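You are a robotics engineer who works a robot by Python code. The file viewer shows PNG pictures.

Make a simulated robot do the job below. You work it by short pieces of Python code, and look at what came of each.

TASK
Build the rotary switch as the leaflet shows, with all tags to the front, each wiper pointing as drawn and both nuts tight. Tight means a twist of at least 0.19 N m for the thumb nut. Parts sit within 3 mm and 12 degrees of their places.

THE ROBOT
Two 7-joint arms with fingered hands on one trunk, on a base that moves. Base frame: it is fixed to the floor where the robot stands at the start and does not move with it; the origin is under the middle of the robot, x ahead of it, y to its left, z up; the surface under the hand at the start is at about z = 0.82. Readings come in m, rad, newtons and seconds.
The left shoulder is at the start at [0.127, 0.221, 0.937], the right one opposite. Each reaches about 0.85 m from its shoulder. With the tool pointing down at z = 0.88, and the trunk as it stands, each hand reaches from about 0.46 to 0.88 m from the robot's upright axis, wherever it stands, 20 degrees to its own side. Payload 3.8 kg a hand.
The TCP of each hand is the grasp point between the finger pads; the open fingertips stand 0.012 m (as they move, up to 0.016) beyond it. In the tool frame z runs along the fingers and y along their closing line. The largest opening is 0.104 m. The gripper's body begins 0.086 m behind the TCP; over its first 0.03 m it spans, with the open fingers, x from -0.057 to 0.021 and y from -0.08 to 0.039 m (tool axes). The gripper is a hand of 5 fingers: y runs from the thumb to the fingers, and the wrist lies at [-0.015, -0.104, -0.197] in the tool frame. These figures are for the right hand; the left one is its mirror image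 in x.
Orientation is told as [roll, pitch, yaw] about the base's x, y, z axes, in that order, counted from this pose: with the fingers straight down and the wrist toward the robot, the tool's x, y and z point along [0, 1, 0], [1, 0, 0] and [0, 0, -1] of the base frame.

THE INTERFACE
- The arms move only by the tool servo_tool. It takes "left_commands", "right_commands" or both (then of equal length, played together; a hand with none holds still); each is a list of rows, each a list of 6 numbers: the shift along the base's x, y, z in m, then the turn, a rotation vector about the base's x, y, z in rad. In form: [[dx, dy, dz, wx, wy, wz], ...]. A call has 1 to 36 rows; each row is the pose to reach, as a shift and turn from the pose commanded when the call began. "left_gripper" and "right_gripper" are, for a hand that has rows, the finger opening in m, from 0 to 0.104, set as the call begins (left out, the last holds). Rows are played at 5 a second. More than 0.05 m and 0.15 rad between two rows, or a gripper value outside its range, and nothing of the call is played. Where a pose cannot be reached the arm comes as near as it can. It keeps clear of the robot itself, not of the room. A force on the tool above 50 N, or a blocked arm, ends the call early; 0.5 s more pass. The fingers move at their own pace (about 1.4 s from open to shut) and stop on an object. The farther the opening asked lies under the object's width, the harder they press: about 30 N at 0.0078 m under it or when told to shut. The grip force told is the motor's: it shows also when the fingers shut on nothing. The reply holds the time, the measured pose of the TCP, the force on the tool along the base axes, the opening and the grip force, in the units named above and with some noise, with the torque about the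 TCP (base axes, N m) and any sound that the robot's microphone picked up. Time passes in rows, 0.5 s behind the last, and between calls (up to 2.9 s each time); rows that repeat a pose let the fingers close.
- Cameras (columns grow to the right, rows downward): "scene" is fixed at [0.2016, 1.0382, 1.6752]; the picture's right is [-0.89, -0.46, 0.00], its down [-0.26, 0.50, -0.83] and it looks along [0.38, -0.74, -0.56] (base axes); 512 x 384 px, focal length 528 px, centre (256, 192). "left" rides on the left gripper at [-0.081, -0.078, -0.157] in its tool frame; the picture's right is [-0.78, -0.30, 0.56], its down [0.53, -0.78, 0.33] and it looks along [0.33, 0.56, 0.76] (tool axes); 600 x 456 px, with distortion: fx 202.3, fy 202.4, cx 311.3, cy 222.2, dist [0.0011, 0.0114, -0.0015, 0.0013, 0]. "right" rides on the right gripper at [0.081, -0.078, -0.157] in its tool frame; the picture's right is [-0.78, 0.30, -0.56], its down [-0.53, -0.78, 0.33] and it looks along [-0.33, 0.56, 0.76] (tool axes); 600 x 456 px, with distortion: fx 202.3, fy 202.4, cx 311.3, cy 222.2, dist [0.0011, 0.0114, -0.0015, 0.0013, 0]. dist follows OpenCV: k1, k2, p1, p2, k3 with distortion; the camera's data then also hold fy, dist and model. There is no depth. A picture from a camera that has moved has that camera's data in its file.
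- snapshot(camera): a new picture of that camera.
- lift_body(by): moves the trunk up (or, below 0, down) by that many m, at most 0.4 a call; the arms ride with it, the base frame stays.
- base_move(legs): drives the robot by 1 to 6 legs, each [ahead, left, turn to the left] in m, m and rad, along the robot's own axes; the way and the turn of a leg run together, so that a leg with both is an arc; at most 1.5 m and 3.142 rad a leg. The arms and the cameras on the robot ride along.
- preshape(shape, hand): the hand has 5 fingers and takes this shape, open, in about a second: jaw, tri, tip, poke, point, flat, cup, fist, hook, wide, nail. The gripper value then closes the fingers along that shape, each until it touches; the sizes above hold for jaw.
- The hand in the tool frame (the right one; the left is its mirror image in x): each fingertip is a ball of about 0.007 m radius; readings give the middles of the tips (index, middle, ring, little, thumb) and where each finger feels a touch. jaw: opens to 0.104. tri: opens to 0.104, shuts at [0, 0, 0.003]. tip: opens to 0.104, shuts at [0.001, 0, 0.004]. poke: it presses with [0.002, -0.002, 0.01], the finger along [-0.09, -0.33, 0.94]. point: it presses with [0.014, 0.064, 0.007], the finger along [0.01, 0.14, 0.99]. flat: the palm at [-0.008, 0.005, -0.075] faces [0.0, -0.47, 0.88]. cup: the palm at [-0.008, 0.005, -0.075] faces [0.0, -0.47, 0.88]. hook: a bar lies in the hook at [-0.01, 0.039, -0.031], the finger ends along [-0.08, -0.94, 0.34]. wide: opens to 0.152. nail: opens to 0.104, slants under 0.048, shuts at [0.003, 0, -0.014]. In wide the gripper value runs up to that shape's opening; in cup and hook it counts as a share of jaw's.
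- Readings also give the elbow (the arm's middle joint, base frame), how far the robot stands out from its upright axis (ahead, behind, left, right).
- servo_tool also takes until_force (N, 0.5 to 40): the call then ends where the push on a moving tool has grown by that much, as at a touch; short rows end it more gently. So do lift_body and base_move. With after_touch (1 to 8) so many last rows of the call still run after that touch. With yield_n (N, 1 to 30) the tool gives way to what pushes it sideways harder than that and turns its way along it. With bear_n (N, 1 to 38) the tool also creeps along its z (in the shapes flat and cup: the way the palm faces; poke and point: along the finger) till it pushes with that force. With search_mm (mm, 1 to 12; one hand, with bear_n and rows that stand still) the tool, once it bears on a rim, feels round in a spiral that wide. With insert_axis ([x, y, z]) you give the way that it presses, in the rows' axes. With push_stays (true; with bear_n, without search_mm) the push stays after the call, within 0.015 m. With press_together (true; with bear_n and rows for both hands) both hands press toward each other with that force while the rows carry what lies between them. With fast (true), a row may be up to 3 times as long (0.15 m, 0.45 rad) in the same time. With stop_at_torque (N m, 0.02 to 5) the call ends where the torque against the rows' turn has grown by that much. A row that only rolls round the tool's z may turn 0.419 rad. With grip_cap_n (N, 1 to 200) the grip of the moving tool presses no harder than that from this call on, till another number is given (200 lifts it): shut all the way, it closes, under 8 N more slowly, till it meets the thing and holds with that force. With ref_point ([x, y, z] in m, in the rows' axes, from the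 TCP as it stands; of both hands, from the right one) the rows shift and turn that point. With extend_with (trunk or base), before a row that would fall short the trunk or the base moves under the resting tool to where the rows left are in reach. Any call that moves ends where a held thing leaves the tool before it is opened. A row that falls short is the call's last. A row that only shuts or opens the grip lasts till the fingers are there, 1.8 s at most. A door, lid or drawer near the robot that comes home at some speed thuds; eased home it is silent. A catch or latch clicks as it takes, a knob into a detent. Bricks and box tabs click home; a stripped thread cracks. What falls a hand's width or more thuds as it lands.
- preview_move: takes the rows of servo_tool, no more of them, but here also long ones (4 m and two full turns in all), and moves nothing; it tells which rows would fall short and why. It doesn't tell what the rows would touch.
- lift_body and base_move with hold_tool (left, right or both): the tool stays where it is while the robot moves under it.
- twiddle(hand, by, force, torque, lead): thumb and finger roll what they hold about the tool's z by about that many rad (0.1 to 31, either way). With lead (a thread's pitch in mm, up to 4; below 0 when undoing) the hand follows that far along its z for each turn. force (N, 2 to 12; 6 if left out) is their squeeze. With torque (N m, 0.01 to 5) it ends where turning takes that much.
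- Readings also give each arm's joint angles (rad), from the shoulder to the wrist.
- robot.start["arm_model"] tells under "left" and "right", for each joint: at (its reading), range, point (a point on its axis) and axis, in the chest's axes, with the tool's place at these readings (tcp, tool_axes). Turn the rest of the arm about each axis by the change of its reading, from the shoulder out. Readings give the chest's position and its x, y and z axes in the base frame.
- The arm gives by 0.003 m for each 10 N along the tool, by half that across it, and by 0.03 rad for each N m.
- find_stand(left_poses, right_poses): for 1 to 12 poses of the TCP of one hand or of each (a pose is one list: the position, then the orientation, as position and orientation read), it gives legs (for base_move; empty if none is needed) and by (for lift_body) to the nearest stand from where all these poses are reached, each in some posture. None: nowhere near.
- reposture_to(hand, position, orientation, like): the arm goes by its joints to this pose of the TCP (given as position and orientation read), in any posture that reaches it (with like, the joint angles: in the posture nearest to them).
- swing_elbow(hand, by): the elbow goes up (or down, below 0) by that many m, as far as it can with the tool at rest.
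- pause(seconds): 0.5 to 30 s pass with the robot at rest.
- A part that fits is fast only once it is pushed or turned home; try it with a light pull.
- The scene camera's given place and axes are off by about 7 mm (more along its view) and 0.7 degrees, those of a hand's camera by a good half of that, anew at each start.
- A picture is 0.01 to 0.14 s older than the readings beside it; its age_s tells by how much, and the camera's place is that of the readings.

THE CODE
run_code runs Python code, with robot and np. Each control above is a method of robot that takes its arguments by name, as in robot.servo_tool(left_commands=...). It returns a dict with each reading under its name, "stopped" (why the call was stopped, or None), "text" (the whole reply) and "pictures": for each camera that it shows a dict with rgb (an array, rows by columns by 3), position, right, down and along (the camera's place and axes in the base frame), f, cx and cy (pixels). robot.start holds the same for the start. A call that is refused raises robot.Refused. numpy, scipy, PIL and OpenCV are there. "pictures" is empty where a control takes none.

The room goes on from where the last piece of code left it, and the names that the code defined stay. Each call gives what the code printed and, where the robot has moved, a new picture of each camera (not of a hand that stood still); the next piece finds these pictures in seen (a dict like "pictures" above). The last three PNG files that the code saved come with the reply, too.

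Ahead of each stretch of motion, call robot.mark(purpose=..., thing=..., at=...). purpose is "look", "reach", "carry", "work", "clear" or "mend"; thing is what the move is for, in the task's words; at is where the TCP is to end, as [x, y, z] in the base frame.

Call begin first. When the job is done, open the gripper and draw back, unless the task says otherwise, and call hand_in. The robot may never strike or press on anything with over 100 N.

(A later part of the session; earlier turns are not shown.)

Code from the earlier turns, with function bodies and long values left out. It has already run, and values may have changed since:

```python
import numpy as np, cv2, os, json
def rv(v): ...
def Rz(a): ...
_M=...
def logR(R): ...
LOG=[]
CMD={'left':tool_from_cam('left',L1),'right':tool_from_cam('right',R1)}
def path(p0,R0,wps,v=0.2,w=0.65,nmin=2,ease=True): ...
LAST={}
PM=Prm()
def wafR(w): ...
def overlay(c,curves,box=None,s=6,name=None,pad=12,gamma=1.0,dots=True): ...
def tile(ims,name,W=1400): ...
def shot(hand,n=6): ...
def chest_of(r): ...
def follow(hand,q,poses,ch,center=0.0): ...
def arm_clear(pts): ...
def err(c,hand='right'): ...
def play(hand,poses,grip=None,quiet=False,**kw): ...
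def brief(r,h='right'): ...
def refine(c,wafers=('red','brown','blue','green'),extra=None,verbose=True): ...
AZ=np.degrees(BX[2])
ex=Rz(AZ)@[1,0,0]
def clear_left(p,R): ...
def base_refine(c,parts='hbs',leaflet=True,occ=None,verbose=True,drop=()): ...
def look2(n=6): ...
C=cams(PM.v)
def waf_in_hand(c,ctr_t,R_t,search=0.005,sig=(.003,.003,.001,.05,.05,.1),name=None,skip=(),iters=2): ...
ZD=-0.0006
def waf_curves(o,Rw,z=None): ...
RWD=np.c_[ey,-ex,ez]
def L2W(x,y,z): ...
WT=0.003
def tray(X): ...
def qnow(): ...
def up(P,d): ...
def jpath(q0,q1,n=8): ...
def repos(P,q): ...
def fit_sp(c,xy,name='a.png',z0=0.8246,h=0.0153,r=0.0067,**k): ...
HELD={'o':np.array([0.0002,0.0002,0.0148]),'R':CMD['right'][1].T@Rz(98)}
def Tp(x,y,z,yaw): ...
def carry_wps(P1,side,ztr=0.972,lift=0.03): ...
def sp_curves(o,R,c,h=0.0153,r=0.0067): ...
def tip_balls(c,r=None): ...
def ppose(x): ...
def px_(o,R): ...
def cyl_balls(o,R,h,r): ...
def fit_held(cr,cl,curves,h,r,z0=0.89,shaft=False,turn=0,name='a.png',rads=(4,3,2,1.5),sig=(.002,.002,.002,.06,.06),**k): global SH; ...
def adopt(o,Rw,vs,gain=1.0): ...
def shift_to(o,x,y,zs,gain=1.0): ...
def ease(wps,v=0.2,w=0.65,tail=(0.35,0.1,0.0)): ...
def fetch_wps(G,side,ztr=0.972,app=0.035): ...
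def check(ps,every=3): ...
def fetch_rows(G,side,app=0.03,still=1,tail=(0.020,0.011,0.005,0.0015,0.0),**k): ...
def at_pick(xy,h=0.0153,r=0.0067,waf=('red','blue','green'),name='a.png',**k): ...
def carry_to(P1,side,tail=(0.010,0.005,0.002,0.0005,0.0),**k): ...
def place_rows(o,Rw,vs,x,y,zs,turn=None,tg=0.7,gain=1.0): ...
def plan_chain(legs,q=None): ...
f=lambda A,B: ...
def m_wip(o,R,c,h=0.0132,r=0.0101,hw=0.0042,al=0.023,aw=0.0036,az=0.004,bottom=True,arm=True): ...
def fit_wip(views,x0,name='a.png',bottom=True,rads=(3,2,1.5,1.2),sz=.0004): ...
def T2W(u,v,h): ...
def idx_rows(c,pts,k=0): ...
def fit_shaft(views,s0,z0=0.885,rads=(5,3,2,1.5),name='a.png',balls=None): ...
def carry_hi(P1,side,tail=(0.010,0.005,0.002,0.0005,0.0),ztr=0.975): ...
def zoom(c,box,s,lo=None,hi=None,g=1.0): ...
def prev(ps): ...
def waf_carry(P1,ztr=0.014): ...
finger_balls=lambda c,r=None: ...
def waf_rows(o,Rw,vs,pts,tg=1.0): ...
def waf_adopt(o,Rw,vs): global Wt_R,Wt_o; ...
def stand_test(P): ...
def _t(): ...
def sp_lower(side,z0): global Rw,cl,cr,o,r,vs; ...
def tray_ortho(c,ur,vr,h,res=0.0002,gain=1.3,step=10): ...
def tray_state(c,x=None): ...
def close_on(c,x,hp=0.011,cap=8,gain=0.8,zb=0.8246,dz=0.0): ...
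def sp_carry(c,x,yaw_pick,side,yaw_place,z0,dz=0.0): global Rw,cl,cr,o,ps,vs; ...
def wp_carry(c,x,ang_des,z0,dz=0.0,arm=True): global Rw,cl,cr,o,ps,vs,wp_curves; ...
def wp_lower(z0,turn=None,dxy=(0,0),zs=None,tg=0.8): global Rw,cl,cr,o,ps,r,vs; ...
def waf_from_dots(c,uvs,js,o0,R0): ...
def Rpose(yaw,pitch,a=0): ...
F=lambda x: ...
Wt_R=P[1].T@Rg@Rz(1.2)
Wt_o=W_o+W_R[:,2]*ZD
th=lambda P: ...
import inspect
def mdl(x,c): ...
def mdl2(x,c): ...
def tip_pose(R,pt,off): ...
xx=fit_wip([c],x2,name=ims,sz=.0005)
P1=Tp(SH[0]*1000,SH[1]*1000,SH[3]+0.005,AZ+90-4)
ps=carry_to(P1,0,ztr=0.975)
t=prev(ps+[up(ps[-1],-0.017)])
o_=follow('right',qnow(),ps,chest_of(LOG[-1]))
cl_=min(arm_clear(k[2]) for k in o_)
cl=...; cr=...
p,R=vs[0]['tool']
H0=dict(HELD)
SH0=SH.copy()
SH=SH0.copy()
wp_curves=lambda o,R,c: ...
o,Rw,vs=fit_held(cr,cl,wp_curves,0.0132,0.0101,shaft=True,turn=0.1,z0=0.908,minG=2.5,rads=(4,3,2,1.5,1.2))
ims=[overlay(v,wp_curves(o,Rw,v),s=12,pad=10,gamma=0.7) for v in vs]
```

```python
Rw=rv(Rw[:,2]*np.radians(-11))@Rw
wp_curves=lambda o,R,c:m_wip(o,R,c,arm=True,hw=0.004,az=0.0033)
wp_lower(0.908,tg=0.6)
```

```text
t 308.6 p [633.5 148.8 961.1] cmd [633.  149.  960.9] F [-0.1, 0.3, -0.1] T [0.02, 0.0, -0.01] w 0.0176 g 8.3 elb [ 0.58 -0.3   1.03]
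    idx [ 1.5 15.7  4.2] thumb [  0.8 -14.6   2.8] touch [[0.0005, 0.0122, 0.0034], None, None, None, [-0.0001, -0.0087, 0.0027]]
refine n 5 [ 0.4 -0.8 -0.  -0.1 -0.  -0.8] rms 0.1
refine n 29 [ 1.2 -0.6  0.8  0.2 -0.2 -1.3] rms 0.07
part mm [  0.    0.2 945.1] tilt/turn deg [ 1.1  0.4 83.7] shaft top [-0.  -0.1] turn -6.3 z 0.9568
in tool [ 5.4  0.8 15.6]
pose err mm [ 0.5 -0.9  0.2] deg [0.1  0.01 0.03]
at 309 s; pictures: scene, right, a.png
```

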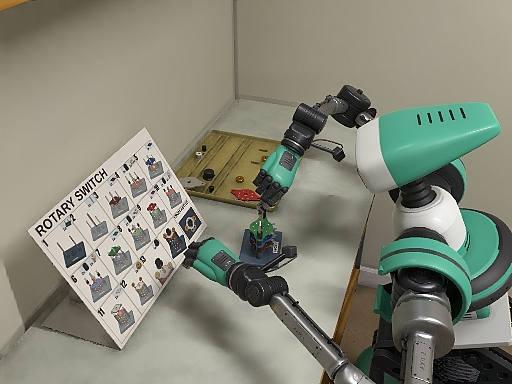

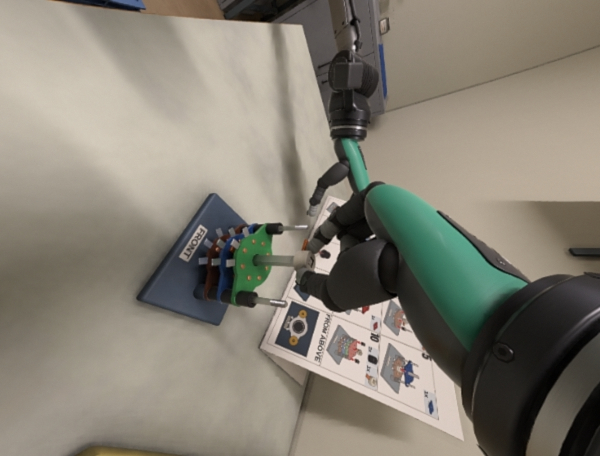

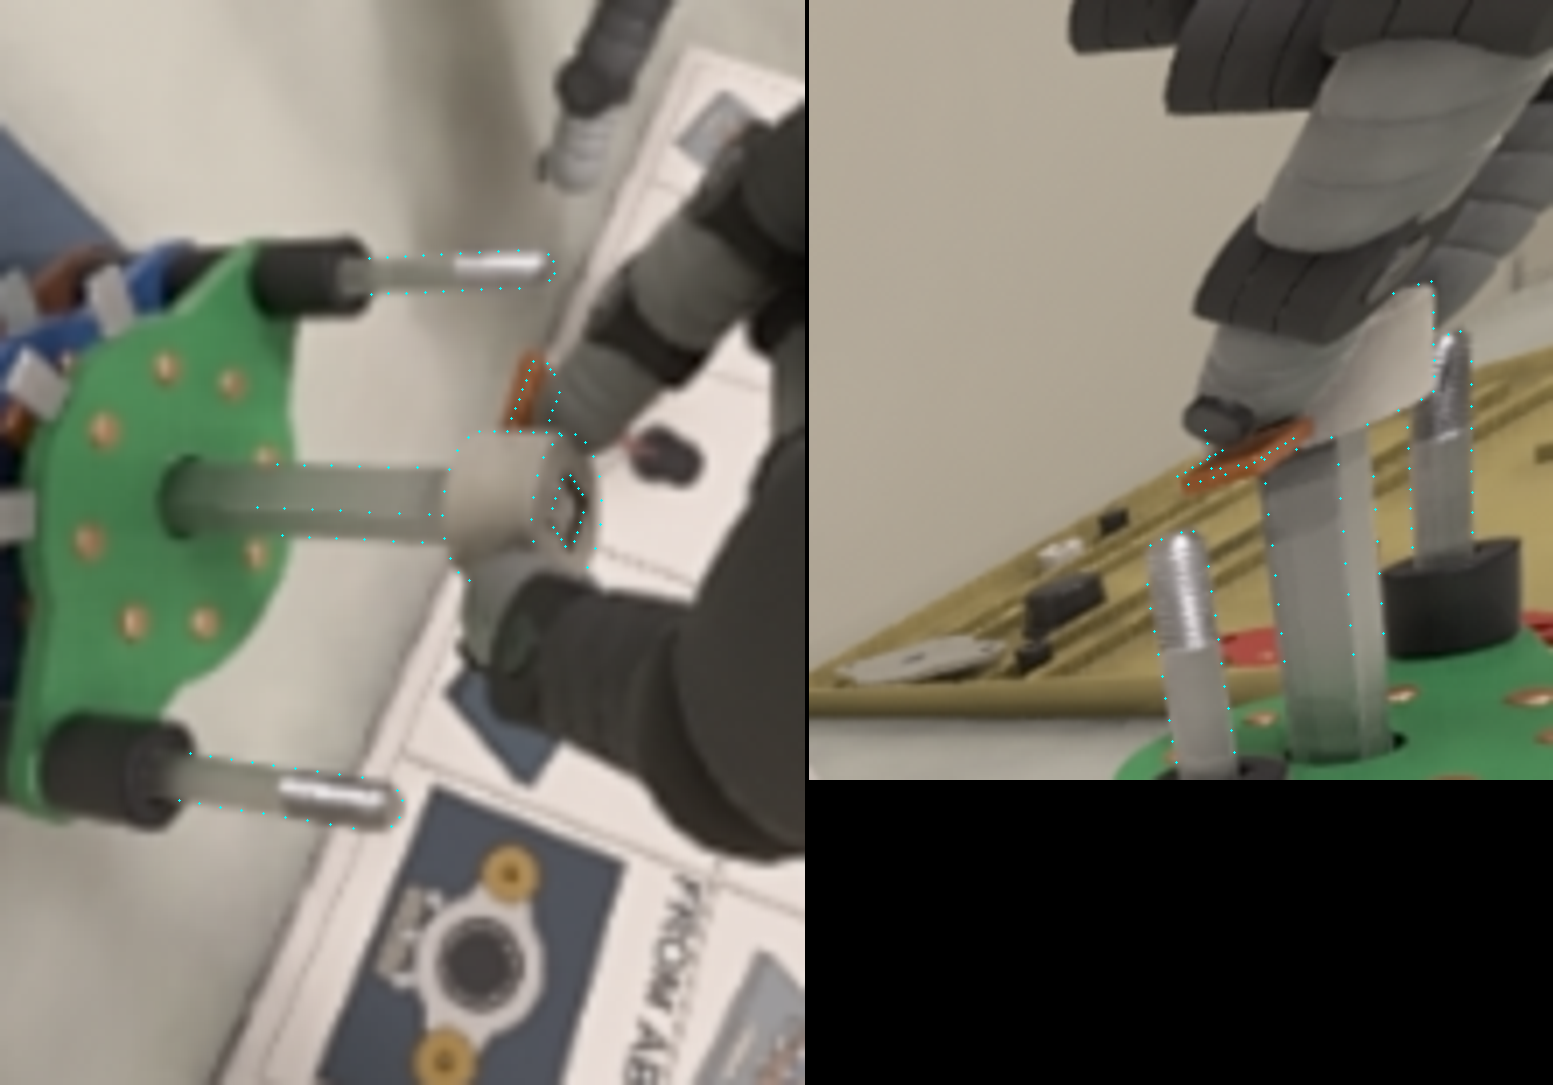

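```python
for l in LOG:
    if 'right_position' in l and 60<l['t']<190:
        tp=np.array(l['right_fingertips'])*1000
        print(l['t'],(np.array(l['right_position'])*1000).round(1),np.degrees(l['right_orientation']).round(0),'w',l['right_width'],'g',l['right_grasp_force'],'Fz',l['right_wrist_force'][2],tp[0].round(0),tp[4].round(0))
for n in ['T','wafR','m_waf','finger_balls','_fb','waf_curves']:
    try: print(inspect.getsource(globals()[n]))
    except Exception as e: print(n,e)
print(Wt_o,Wt_R,RWD,WT,ZD,{k:PM.v[k] for k in ('red','brown','blue','green')})
```

```text
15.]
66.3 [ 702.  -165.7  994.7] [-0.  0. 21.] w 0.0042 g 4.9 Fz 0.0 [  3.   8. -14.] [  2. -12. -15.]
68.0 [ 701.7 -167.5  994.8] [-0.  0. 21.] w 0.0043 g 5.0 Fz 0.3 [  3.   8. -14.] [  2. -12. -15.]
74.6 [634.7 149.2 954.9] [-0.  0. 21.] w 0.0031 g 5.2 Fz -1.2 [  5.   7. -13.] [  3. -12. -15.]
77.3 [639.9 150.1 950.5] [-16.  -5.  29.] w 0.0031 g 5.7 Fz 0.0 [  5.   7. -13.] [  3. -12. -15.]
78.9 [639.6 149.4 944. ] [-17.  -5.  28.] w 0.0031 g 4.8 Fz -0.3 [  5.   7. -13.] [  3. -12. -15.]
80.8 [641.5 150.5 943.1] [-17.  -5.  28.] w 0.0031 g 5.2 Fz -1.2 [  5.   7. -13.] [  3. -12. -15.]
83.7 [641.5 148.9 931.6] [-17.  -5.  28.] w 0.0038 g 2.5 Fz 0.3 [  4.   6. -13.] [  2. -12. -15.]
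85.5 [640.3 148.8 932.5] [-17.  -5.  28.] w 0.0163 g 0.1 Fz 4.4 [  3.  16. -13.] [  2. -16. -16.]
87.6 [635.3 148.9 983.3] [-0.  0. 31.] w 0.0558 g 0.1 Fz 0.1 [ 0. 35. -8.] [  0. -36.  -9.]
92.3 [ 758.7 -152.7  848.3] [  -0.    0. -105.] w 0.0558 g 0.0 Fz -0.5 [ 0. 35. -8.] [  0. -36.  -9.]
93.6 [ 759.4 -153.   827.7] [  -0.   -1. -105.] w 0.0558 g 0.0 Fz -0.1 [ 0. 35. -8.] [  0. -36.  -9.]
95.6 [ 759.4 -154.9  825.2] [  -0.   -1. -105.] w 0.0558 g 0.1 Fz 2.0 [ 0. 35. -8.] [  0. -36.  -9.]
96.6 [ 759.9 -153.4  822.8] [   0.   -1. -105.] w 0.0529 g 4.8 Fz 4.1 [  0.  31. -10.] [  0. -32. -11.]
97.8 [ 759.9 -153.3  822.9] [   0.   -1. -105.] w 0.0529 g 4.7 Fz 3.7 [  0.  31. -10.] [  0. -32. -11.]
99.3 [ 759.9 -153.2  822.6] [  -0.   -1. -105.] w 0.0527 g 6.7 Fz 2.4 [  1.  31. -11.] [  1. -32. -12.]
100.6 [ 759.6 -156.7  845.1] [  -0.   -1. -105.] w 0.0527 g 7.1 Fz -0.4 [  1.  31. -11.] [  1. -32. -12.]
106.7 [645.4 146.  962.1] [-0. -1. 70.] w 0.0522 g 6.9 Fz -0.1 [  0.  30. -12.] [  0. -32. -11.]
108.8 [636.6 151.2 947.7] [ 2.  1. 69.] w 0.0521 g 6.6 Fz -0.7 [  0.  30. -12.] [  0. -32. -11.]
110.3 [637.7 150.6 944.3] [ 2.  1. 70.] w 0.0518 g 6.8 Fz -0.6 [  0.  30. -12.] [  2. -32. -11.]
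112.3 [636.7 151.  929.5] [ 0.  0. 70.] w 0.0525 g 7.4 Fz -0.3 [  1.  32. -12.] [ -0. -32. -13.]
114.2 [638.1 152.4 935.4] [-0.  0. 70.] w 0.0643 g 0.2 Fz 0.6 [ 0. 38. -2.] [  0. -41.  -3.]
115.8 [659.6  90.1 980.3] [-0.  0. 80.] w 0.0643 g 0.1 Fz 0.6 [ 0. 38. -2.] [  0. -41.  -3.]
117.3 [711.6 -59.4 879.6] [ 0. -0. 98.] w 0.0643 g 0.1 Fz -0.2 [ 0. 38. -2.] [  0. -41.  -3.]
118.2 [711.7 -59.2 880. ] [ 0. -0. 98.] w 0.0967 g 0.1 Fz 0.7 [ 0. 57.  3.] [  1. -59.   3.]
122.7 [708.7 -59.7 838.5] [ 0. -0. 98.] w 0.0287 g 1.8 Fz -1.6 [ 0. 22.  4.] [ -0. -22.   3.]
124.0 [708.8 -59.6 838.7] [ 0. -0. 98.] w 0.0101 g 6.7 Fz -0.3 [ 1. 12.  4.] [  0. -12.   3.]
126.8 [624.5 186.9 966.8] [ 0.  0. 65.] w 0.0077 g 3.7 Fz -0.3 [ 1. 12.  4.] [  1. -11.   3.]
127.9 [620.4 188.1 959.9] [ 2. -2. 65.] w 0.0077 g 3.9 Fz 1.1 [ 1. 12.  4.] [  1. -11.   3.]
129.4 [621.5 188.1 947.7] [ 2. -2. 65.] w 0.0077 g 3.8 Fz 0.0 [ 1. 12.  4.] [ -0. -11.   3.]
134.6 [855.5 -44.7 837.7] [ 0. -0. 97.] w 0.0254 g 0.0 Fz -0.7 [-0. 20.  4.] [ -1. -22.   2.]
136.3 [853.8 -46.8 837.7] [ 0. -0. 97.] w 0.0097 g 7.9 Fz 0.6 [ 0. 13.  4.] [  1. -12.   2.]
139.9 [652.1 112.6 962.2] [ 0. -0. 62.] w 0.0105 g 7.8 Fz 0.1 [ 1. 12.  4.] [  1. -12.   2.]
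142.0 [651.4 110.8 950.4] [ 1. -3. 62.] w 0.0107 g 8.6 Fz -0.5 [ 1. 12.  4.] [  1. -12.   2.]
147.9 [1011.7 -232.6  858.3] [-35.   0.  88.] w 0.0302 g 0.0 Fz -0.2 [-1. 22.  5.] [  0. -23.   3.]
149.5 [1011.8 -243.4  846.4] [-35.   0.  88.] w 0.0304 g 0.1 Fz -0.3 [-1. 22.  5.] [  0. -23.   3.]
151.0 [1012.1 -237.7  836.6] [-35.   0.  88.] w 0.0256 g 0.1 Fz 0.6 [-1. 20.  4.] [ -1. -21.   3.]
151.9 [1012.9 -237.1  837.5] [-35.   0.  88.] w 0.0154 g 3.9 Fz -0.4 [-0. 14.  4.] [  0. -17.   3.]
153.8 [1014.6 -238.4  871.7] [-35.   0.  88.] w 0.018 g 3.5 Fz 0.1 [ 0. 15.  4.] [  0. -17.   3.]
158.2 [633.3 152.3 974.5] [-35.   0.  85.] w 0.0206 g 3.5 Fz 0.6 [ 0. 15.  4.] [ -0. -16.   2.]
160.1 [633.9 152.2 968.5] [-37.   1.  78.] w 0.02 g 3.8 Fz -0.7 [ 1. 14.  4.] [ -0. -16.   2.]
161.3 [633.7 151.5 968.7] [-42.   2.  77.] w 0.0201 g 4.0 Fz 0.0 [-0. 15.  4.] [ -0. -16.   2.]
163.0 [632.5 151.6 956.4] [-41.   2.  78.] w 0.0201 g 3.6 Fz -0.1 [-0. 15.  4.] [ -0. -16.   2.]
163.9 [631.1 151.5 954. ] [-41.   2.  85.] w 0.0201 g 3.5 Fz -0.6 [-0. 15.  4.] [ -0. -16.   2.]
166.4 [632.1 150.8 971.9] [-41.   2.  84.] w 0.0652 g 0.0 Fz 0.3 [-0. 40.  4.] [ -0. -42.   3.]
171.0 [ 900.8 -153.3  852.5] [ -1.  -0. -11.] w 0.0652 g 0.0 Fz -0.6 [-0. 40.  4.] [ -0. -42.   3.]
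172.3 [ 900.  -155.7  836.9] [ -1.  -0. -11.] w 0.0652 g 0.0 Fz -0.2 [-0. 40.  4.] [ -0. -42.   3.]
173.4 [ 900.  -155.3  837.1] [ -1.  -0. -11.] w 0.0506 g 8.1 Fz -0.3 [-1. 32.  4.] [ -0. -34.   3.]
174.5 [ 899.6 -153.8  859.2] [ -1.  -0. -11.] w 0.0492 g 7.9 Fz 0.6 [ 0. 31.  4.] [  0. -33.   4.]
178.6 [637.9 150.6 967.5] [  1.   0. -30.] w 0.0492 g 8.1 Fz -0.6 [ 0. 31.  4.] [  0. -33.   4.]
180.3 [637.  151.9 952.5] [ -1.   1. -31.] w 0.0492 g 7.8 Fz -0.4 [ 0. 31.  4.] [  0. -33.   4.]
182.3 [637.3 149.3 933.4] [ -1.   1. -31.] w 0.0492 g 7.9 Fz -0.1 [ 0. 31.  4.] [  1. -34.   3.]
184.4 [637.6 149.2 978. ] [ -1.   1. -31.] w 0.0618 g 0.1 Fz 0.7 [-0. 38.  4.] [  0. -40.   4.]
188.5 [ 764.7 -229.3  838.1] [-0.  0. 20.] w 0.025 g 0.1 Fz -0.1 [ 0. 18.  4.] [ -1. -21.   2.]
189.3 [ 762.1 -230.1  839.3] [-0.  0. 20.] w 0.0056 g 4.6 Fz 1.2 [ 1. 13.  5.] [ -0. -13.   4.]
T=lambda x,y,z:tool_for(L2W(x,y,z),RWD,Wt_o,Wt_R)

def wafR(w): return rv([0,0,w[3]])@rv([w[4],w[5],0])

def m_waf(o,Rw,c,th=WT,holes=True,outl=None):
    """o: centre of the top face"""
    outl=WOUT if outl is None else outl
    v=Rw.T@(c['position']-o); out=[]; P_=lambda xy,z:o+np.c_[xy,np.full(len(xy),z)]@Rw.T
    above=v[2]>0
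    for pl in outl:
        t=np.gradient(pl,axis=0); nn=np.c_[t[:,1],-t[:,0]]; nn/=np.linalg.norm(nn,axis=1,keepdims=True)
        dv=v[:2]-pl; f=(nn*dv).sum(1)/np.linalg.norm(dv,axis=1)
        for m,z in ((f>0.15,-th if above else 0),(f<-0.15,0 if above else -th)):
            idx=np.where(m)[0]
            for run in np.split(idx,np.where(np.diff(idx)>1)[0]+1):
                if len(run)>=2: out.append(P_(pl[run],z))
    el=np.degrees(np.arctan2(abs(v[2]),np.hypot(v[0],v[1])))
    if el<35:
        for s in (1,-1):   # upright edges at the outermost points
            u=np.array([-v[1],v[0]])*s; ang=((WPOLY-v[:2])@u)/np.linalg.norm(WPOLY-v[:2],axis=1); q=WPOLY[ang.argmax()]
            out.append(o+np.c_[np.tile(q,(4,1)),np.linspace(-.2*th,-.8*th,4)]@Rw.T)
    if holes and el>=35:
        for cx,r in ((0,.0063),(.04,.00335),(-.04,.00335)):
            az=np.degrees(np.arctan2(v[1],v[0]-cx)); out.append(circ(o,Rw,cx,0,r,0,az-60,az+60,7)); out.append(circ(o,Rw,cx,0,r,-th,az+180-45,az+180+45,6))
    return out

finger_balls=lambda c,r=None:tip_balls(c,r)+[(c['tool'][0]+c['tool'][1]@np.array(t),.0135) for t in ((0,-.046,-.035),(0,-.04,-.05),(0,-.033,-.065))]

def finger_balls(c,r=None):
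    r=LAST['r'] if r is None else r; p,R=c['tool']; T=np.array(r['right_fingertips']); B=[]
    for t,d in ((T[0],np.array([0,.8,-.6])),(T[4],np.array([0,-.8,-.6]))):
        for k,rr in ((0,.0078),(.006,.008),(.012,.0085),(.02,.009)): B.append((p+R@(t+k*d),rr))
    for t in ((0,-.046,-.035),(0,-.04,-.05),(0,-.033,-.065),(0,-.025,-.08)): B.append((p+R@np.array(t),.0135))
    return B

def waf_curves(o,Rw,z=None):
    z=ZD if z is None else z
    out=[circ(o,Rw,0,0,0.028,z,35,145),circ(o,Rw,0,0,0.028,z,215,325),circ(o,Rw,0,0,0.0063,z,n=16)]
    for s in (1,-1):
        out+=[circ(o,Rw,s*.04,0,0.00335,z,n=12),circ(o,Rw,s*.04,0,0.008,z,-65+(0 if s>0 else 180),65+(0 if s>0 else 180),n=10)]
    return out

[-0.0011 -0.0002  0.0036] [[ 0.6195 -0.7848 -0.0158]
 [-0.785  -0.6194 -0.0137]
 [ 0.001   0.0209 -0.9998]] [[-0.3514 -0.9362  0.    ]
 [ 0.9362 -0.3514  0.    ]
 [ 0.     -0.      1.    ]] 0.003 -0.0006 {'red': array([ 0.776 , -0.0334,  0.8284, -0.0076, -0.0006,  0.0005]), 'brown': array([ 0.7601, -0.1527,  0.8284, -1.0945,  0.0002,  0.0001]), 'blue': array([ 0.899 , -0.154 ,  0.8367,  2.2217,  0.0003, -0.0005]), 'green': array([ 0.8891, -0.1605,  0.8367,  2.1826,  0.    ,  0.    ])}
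at 309 s; pictures: none, as the robot has not moved
```

```python
red=PM.v['red']; print(tray(red))
P=CMD['right']; pv=vs[0]['tool'][0]; Q=Rz(5.5); ctr=o+(P[0]-pv)
Pt=[(ctr+Rz(a)@(P[0]-ctr)+[0,0,dz],Rz(a)@P[1]) for a,dz in ((2.5,-0.0015),(5,-0.003),(5.5,-0.0033))]
GR=(np.r_[red[:2],0.885],Rpose(-42,0))
sv=CMD['right']; CMD['right']=Pt[-1]
p,R=Pt[-1]; w=logR(GR[1]@R.T); d=(GR[0]-p)[:2]; f=lambda s,z,k:(np.r_[p[:2]+d*s,z],rv(w*k)@R)
wps=[(np.r_[p[:2],0.980],R),f(0.08,0.988,0.04),f(0.35,0.985,0.33),f(0.8,0.93,0.8),GR]
ps2=[Pt[-1]]+path(*Pt[-1],wps,v=0.2,w=0.7); CMD['right']=sv
print(len(ps2)); check(ps2); check(ps2+[up(GR,-0.03),up(GR,-0.062)]); print(min(clear_left(*k) for k in ps2))
```

```text
[175.2036  94.8262]
23
rows 23 min clear 0.095 min margin 0.11 max err 0.0000 end q [ 2.49  0.57 -1.72  1.73  1.4  -1.9   1.94] elbow [ 0.58 -0.29  1.05]
every row is in reach
rows 25 min clear 0.095 min margin 0.11 max err 0.0000 end q [ 2.41  0.59 -1.78  1.81  1.33 -1.83  2.03] elbow [ 0.59 -0.29  1.03]
every row is in reach
0.086
at 309 s; pictures: scene
```

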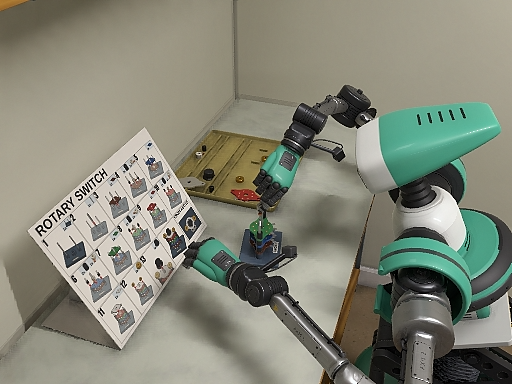

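```python
print(_M['right'][5].round(2))
ch=chest_of(LOG[-1])
for yp in (39.6,-140.4):
    GR=(np.r_[red[:2],0.885],Rpose(yp,0))
    p,R=Pt[-1]
    mid=[(np.r_[p[:2],0.985],R)]+([(np.r_[0.5*(p[:2]+red[:2]),0.98],Rpose(-20,0))] if yp<0 else [])+[GR]
    l1=path(p,R,mid); l2=path(*GR,[up(GR,-0.062)]); PL=(L2W(0,0,0.948),Rpose(yp+111,0))
    l3=path(*up(GR,-0.062),[GR,up(PL,0.03),PL,up(PL,-0.02)])
    print(yp); plan_chain([l1,l2,l3]); print('left',min(clear_left(*k) for k in l3))
    if yp>0: print(prev([up(PL,0.03),PL,up(PL,-0.02)]))
```

```text
[[-1.15  2.97]
 [-0.4   2.57]
 [-2.57  2.57]
 [ 0.03  2.51]
 [-2.86  2.86]
 [-2.01  2.01]
 [-3.    3.  ]]
39.6
rows 14 min clear 0.096 min margin 0.49 max err 0.0000 end q [ 2.38  0.97 -1.58  1.89  1.6  -1.2   0.46] elbow [ 0.54 -0.39  1.  ] wrist [ 0.71 -0.11  1.08]
rows 4 min clear 0.089 min margin 0.55 max err 0.0000 end q [ 2.29  1.01 -1.65  1.97  1.48 -1.09  0.5 ] elbow [ 0.54 -0.39  0.98] wrist [ 0.71 -0.11  1.02]
rows 20 min clear 0.086 min margin 0.18 max err 0.0000 end q [ 2.22  0.17 -1.28  1.21  2.3  -1.75 -1.19] elbow [ 0.61 -0.17  1.  ] wrist [0.73 0.11 1.13]
left 0.082
every row is in reach
-140.4
rows 37 min clear 0.097 min margin 0.00 max err 0.0267 end q [ 2.71  0.04 -2.57  0.98  2.62 -2.01  3.  ] elbow [ 0.56 -0.15  1.1 ] wrist [0.84 0.03 1.08]
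rows 4 min clear 0.102 min margin 0.00 max err 0.0243 end q [ 2.53 -0.01 -2.57  0.83  2.59 -2.01  3.  ] elbow [ 0.59 -0.13  1.06] wrist [0.86 0.04 1.02]
rows 20 min clear 0.105 min margin 0.00 max err 0.0238 end q [ 2.92  0.   -1.85  1.59  1.93 -1.7   2.06] elbow [ 0.51 -0.14  1.16] wrist [0.54 0.19 1.13]
left 0.088
at 309 s; pictures: scene
```

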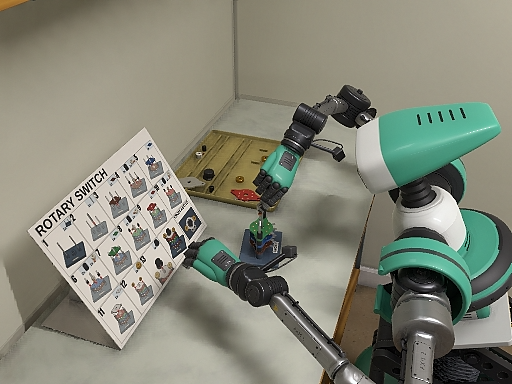

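```python
robot.mark(purpose='carry',thing='wiper',at=Pt[-1][0].round(4).tolist())
r=play('right',Pt,until_force=3)
GR=(np.r_[red[:2],0.885],Rpose(39.3,0))
p,R=CMD['right']; w=logR(GR[1]@R.T); d=(GR[0]-p)[:2]; f=lambda s,z,k:(np.r_[p[:2]+d*s,z],rv(w*k)@R)
ps2=[CMD['right']]+path(p,R,[(np.r_[p[:2],0.980],R),f(0.08,0.988,0.05),f(0.35,0.98,0.35),f(0.8,0.925,0.85),GR],v=0.2,w=0.65)
robot.mark(purpose='reach',thing='red wafer',at=np.r_[red[:2],0.823].round(4).tolist())
r=play('right',ps2,grip=0.026)
r=robot.preshape(shape='nail',hand='right'); LOG.append({k:v for k,v in r.items() if k!='pictures'}); LAST['r']=r; brief(r)
c=refine(shot('right',6),('red',)); err(c); C['Rr']=c
cl=base_refine(shot('left',6))
tile([overlay(c,waf_curves(red[:3],wafR(red)),s=7,gamma=0.8),zoom(cl,(430,100,600,330),5)],'a.png',W=1900)
```

```text
t 309.7 p [634.  148.5 957.6] cmd [633.3 148.7 957.6] F [-0.3, 0.3, -0.3] T [0.02, -0.03, 0.0] w 0.0176 g 8.0 elb [ 0.59 -0.3   1.02]
    idx [ 1.5 15.7  4.2] thumb [  0.8 -14.6   2.8] touch [[0.0017, 0.0118, 0.004], None, None, None, [0.0013, -0.0086, 0.0028]]
t 314.0 p [776.3 -33.2 884.8] cmd [776.  -33.4 885. ] F [1.0, -0.4, -0.2] T [0.01, -0.02, 0.0] w 0.0245 g 0.0 elb [ 0.54 -0.39  1.  ]
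    idx [-0.3 20.1  4.1] thumb [  0.8 -20.6   3.4] touch None
t 314.9 p [776.3 -33.2 884.8] cmd [776.  -33.4 885. ] F [-0.4, -0.2, -0.3] T [-0.02, 0.0, -0.03] w 0.0998 g 0.0 elb [ 0.54 -0.39  1.  ]
    idx [-0.5 54.6  3.9] thumb [  0.1 -58.5   2. ] touch None
refine n 8 [-0.2 -0.9 -0.  -0.4  0.1  0.4] rms 0.12
pose err mm [0.8 0.7 0.2] deg [-0.06 -0.24  0.17]
refine n 29 [ 1.2 -0.6  0.8  0.1 -0.2 -1.3] rms 0.07
at 315 s; pictures: scene, right, a.png
```

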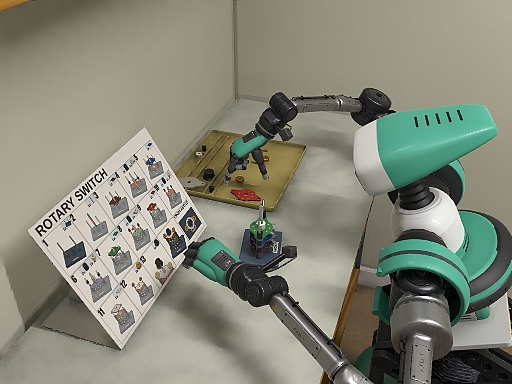

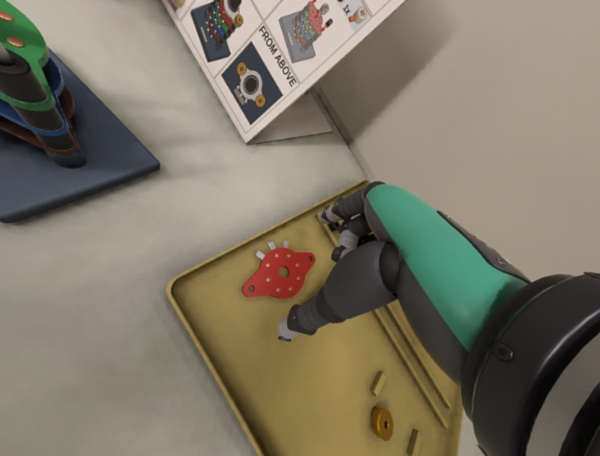

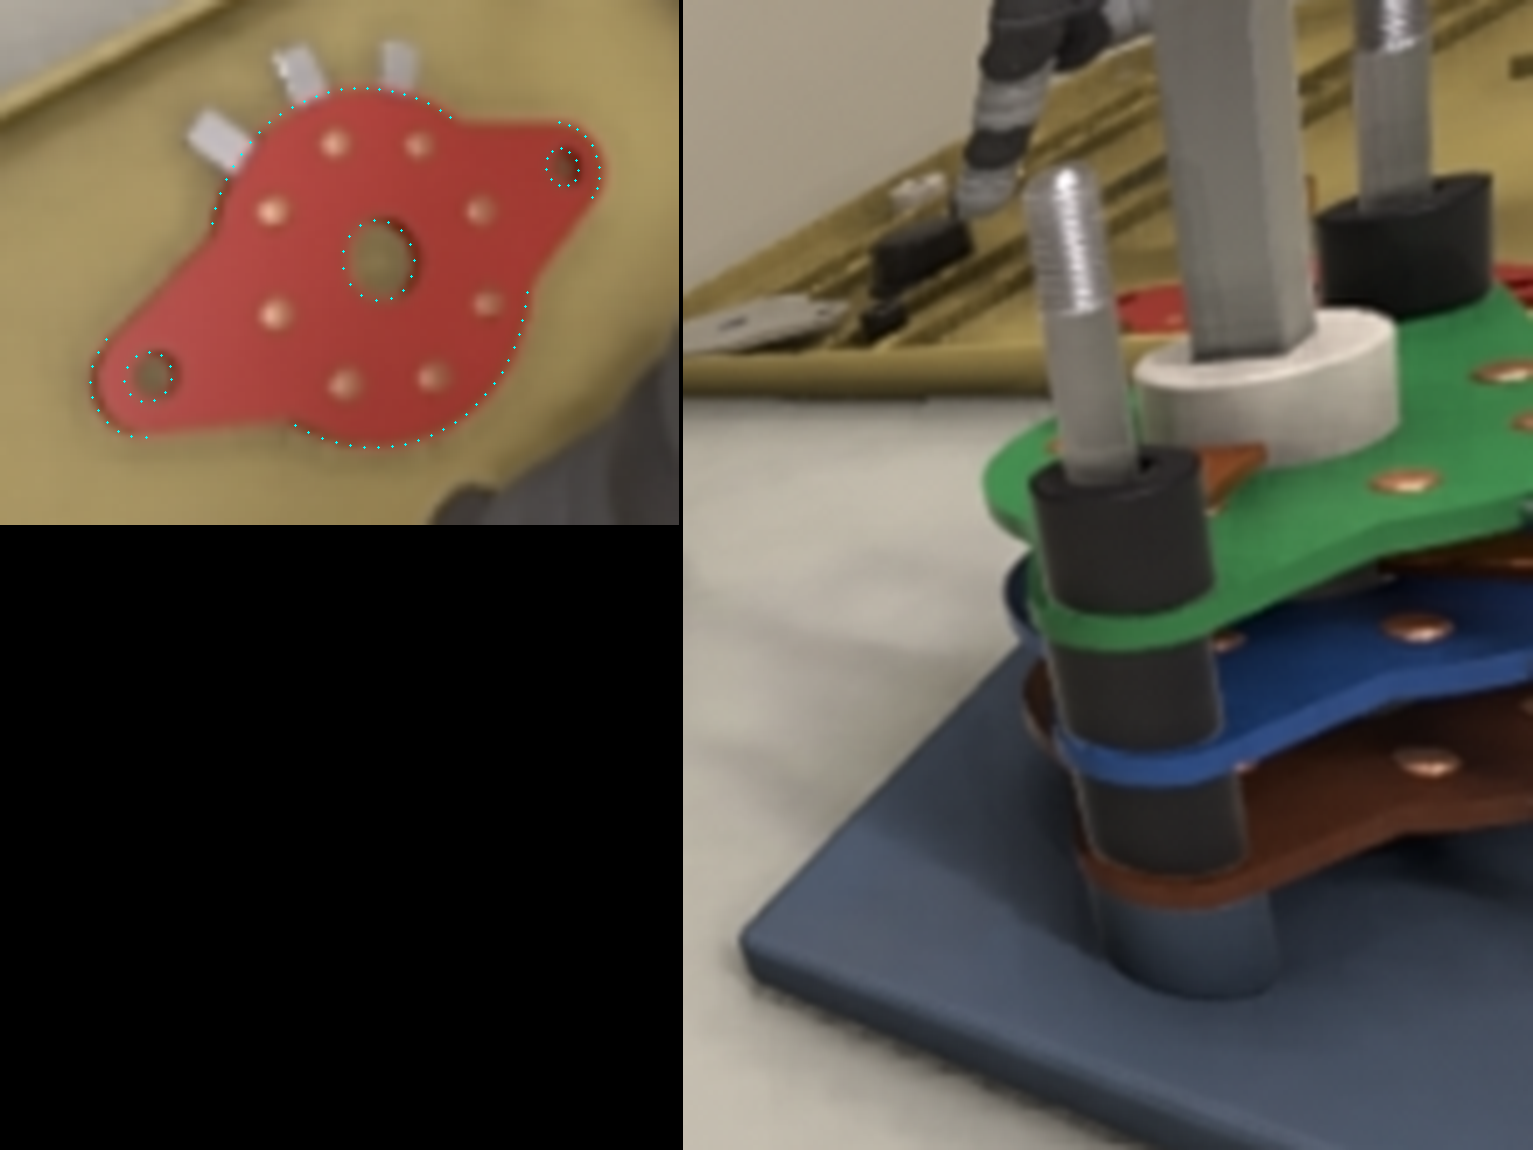

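```python
G=(np.r_[red[:2]+[0.0000,0.0000],0.8292],GR[1])
ps=[up(G,d) for d in (0.052,0.044,0.033,0.022,0.012,0.005,0.0015,0.0)]
r=play('right',ps,grip=0.056)
c=refine(shot('right',6),('red',)); err(c); p,R=c['tool']; print('wafer in tool',(R.T@(red[:3]-p)*1000).round(1)); tray_state(c,red)
overlay(c,waf_curves(red[:3],wafR(red)),s=8,gamma=0.8,pad=25,name='a.png')
```

```text
t 316.8 p [776.9 -34.6 828.9] cmd [776.  -33.4 829.2] F [0.9, -0.3, 1.4] T [0.01, 0.0, -0.01] w 0.0556 g 0.1 elb [ 0.54 -0.4   0.98]
    idx [ 0.1 35.5 -7.7] thumb [  1.  -36.6  -8.5] touch None
refine n 8 [ 0.1 -0.5 -0.5  0.2  0.2 -0. ] rms 0.26
pose err mm [-0.6  0.3  1.3] deg [ 0.16 -0.11  0.16]
wafer in tool [-0.6  0.3  2.2]
idx [194.2 124.4] h 13.9; thumb [157.2  62.5] h 14.5; part [175.2  94.8]
at 317 s; pictures: scene, right, a.png
```

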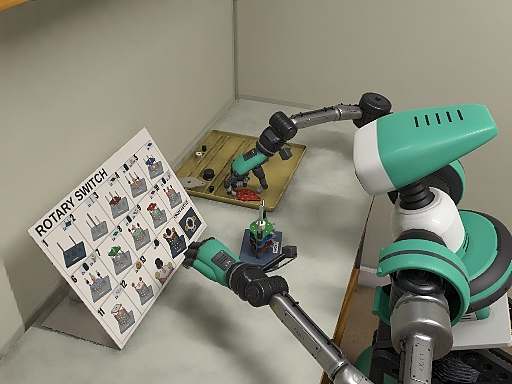

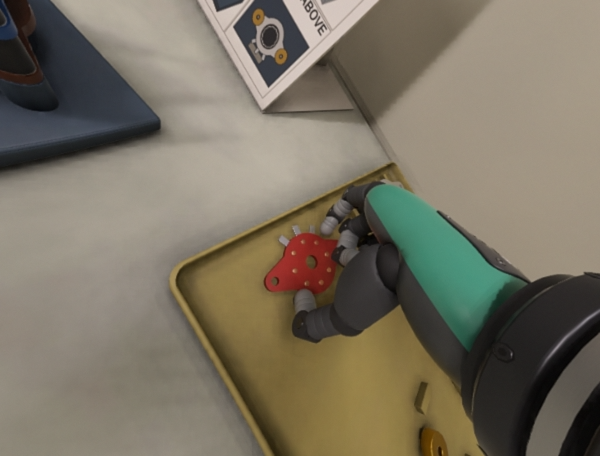

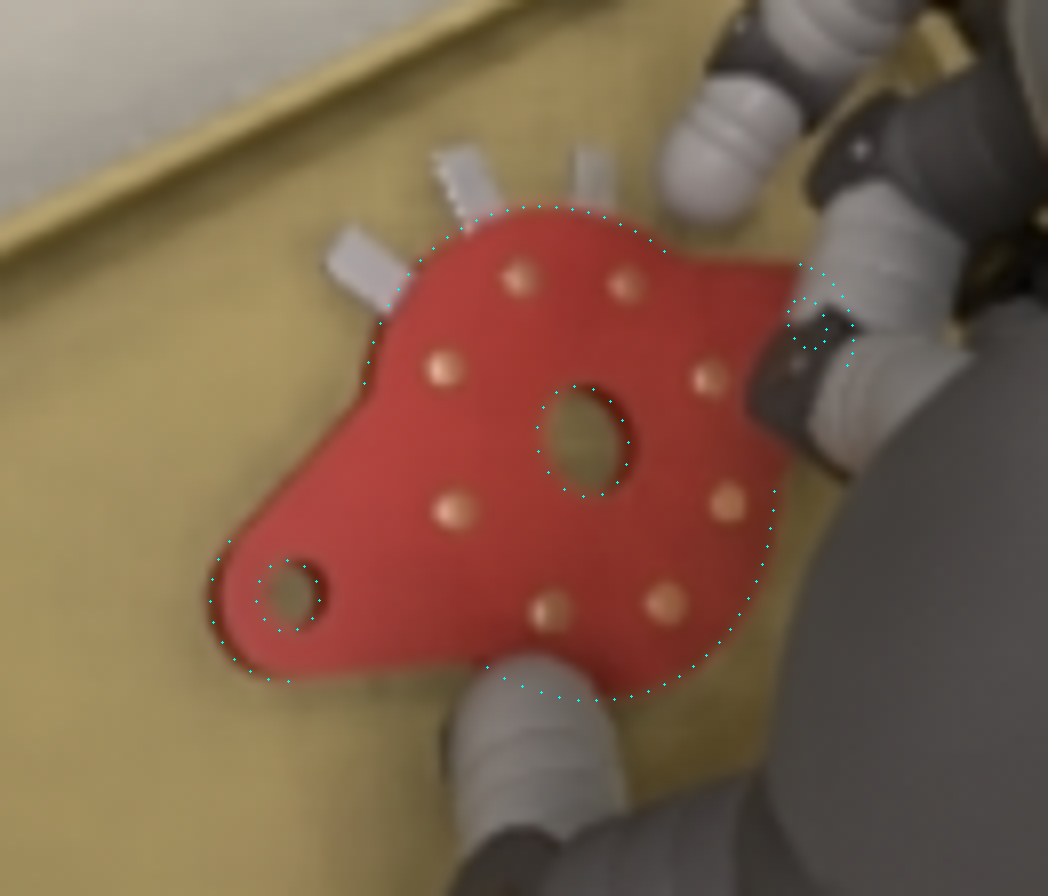

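```python
d=R@np.array([-0.0011,0.0008,0])*0.7; d[2]=0
P=CMD['right']; ps=[(P[0]+d+[0,0,-z],P[1]) for z in (0.002,0.0035,0.005,0.0065,0.008)]
r=play('right',ps,until_force=2.0)
r=play('right',[CMD['right']]*5,grip=0.0,grip_cap_n=7,bear_n=2.5)
c=shot('right',6); p,R=c['tool']
wo,wR=waf_in_hand(c,R.T@(red[:3]-p),R.T@wafR(red),name='a.png')
```

```text
t 318.4 p [776.4 -33.6 824.3] cmd [777.  -33.7 824.3] F [0.9, -0.2, 1.4] T [-0.02, -0.02, -0.01] w 0.0554 g 0.2 elb [ 0.54 -0.39  0.98]
    idx [ 0.1 35.5 -7.7] thumb [  0.  -35.9  -8.7] touch [[0.004, 0.0341, 0.0], None, None, None, [-0.0043, -0.0342, 0.0002]]
    >> stopped in row 5 (right hand): the force on the tool changed by as much as was asked; the commanded pose now lies on the row's line, as far along as the tool got
t 321.9 p [778.1 -33.7 820.7] cmd [777.  -33.7 824.3] F [-0.26, 0.1, 0.81] T [0.05, 0.01, -0.04] w 0.0 g 7.6 elb [ 0.54 -0.4   0.98]
    idx [  4.3   3.3 -14.1] thumb [  2.9  -6.7 -14.2] touch None
dots [0, 1, 2, 3, 4, 5, 6, 7] ctr [ 1.   0.2 -6. ] drot deg [-0.2 -1.1  0.1] sd [0.3 0.4 0.7] [0.9 0.9 0.3] res [[6.09, 4.57], [-1.74, -2.52], [0.04, 0.03], [0.07, 0.06], [0.16, 0.12], [-4.91, -8.41], [2.08, 5.4], [-0.45, -0.27]]
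at 322 s; pictures: scene, right, a.png
```

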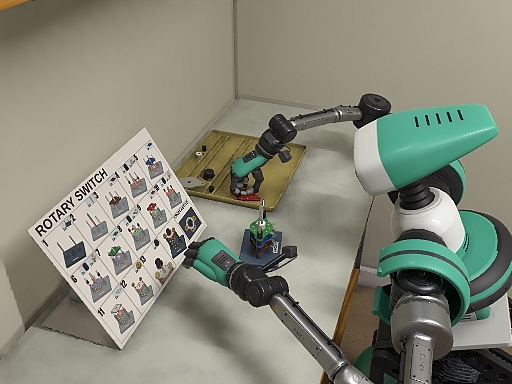

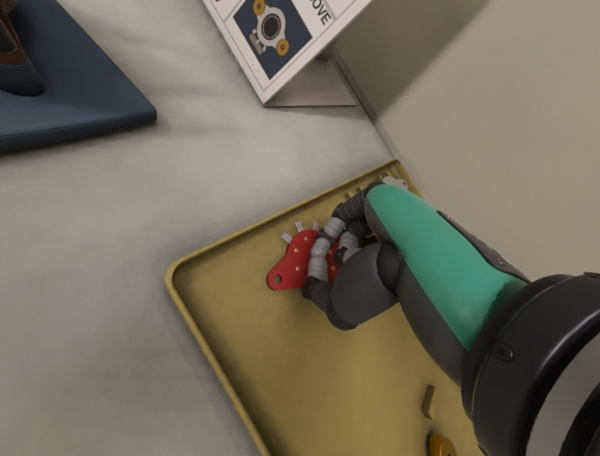

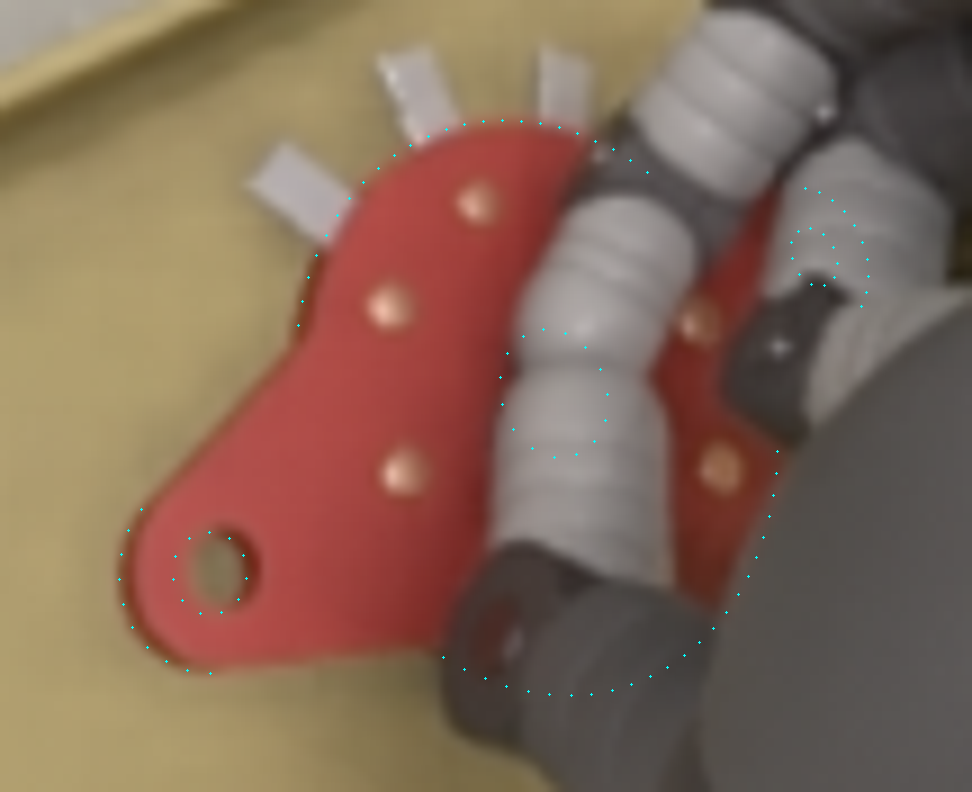

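```python
print(LOG[-1]['text'][:1800]); print('-----')
for l in LOG:
    if l.get('t') in (95.6,96.6,97.8,99.3,100.6): print(l['t'],l['right_position'],l['right_wrist_force'],l['right_width'],l['right_grasp_force'],l['right_fingertips'][0],l['right_fingertips'][4],l['right_touch'],l['text'].split('stops so far')[-1][:300])
```

```text
t: 321.9
left_position: [0.6859, 0.318, 0.8953]
left_orientation: [-0.279, -0.68, -0.105]
left_wrist_force: [-1.3, -0.1, -0.3]
left_mean force: [-0.06, -0.22, 0.03]
left_torque: [-0.01, 0.0, -0.01]
left_width: 0.0202
left_grasp_force: 0.1
left_shape: jaw
left_fingertips: [[-0.0059, 0.016, 0.0044], [0.011, 0.0168, 0.0043], [0.027, 0.0175, 0.0006], [0.0418, 0.0203, -0.0118], [0.0001, -0.0181, 0.0033]]
left_joint angles: [1.962, 1.702, -1.358, 2.335, 1.318, -0.36, 0.597]
left_elbow: [0.1896, 0.5243, 0.9359]
right_position: [0.7781, -0.0337, 0.8207]
right_orientation: [0.0, -0.004, 0.689]
right_wrist_force: [-1.4, 0.7, 2.5]
right_mean force: [-0.26, 0.1, 0.81]
right_torque: [0.05, 0.01, -0.04]
right_width: 0.0
right_grasp_force: 7.6
right_shape: nail
right_fingertips: [[0.0043, 0.0033, -0.0141], [-0.0089, -0.0044, -0.0534], [-0.025, -0.007, -0.0609], [-0.0359, -0.0085, -0.0676], [0.0029, -0.0067, -0.0142]]
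right_joint angles: [2.293, 1.016, -1.63, 1.963, 1.48, -1.096, 0.501]
right_elbow: [0.5415, -0.3963, 0.9761]
right joints allow a turn about the tool's z of: [2.967, -2.967]
trunk travel left (down, up): [-0.044, 0.413]
robot x, y, heading: [0.1634, -0.0065, 0.181]
stands out: [0.65, 0.354, 0.582, 0.521]
chest position: [0.2563, 0.0137, 0.9441]
chest axes: [[0.8898, 0.1604, -0.4272], [-0.1775, 0.9841, -0.0001], [0.4204, 0.0759, 0.9042]]
stops so far: 1
-----
95.6 [0.7594, -0.1549, 0.8252] [0.7, 0.2, 2.0] 0.0558 0.1 [0.0003, 0.0354, -0.0078] [0.0002, -0.0356, -0.0093] [None, None, None, None, [-0.0039, -0.0333, 0.0]] : 1
stopped in row 7 (right hand): the force on the tool changed by as much as was asked; the commanded pose now lies on the row's line, as far along as the tool got
96.6 [0.7599, -0.1534, 0.8228] [-0.6, 1.8, 4.1] 0.0529 4.8 [0.0, 0.031, -0.0098] [0.0002, -0.032, -0.0111] [[-0.0011, 0.028, -0.0038], None, None, None, [0.0019, -0.0278, -0.0049]] : 1
97.8 [0.7599, -0.1533, 0.8229] [-0.9, 0.1, 3.7] 0.0529 4.7 [0.0, 0.031, -0.0098] [0.0002, -0.032, -0.0111] [[-0.0011, 0.0275, -0.004], None, None, None, [0.0, -0.0284, -0.0049]] : 1
99.3 [0.7599, -0.1532, 0.8226] [-0.2, -0.2, 2.4] 0.0527 6.7 [0.0011, 0.0307, -0.0114] [0.0011, -0.0323, -0.0125] [[0.0003, 0.0276, -0.0041], None, None, None, [0.0021, -0.028, -0.0038]] : 1
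100.6 [0.7596, -0.1567, 0.8451] [-0.7, 0.8, -0.4] 0.0527 7.1 [0.0011, 0.0307, -0.0114] [0.0011, -0.0323, -0.0125] [[0.0009, 0.028, -0.0041], None, None, None, [0.0016, -0.0284, -0.0043]] : 1
at 322 s; pictures: none, as the robot has not moved
```

```python
CMD['right']=(np.r_[CMD['right'][0][:2],0.8204],CMD['right'][1])
robot.mark(purpose='mend',thing='red wafer',at=np.r_[red[:2],0.823].round(4).tolist())
P=CMD['right']
r=play('right',[up(P,d) for d in (0.006,0.010,0.011,0.011,0.011,0.0095,0.008)],grip=0.056,grip_cap_n=8)
c=shot('right',6); p,R=c['tool']; err(c)
wo,wR=waf_in_hand(c,R.T@(red[:3]-p),R.T@wafR(red),name='a.png'); print(p+R@wo, red)
```

```text
t 323.6 p [778.  -35.  829.3] cmd [777.  -33.7 828.4] F [-0.1, -0.8, 0.2] T [0.03, 0.01, 0.01] w 0.0561 g 0.1 elb [ 0.54 -0.39  0.98]
    idx [ 0.1 35.5 -8.1] thumb [  0.2 -35.9  -8.3] touch None
pose err mm [ 0.7 -1.2  1.2] deg [ 0.07 -0.2   0.17]
dots [0, 1, 2, 3, 4, 5, 6, 7] ctr [1.5 0.6 2.3] drot deg [-1.2 -0.4 -0.2] sd [0.3 0.2 0.5] [0.5 0.5 0.2] res [[-0.04, -0.11], [0.19, -0.06], [-0.02, 0.07], [-0.18, 0.0], [0.13, -0.15], [-0.05, 0.07], [0.16, 0.14], [-0.18, 0.02]]
[ 0.7772 -0.0333  0.8273] [ 0.776  -0.0334  0.8284 -0.0076 -0.0006  0.0005]
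at 324 s; pictures: scene, right, a.png
```

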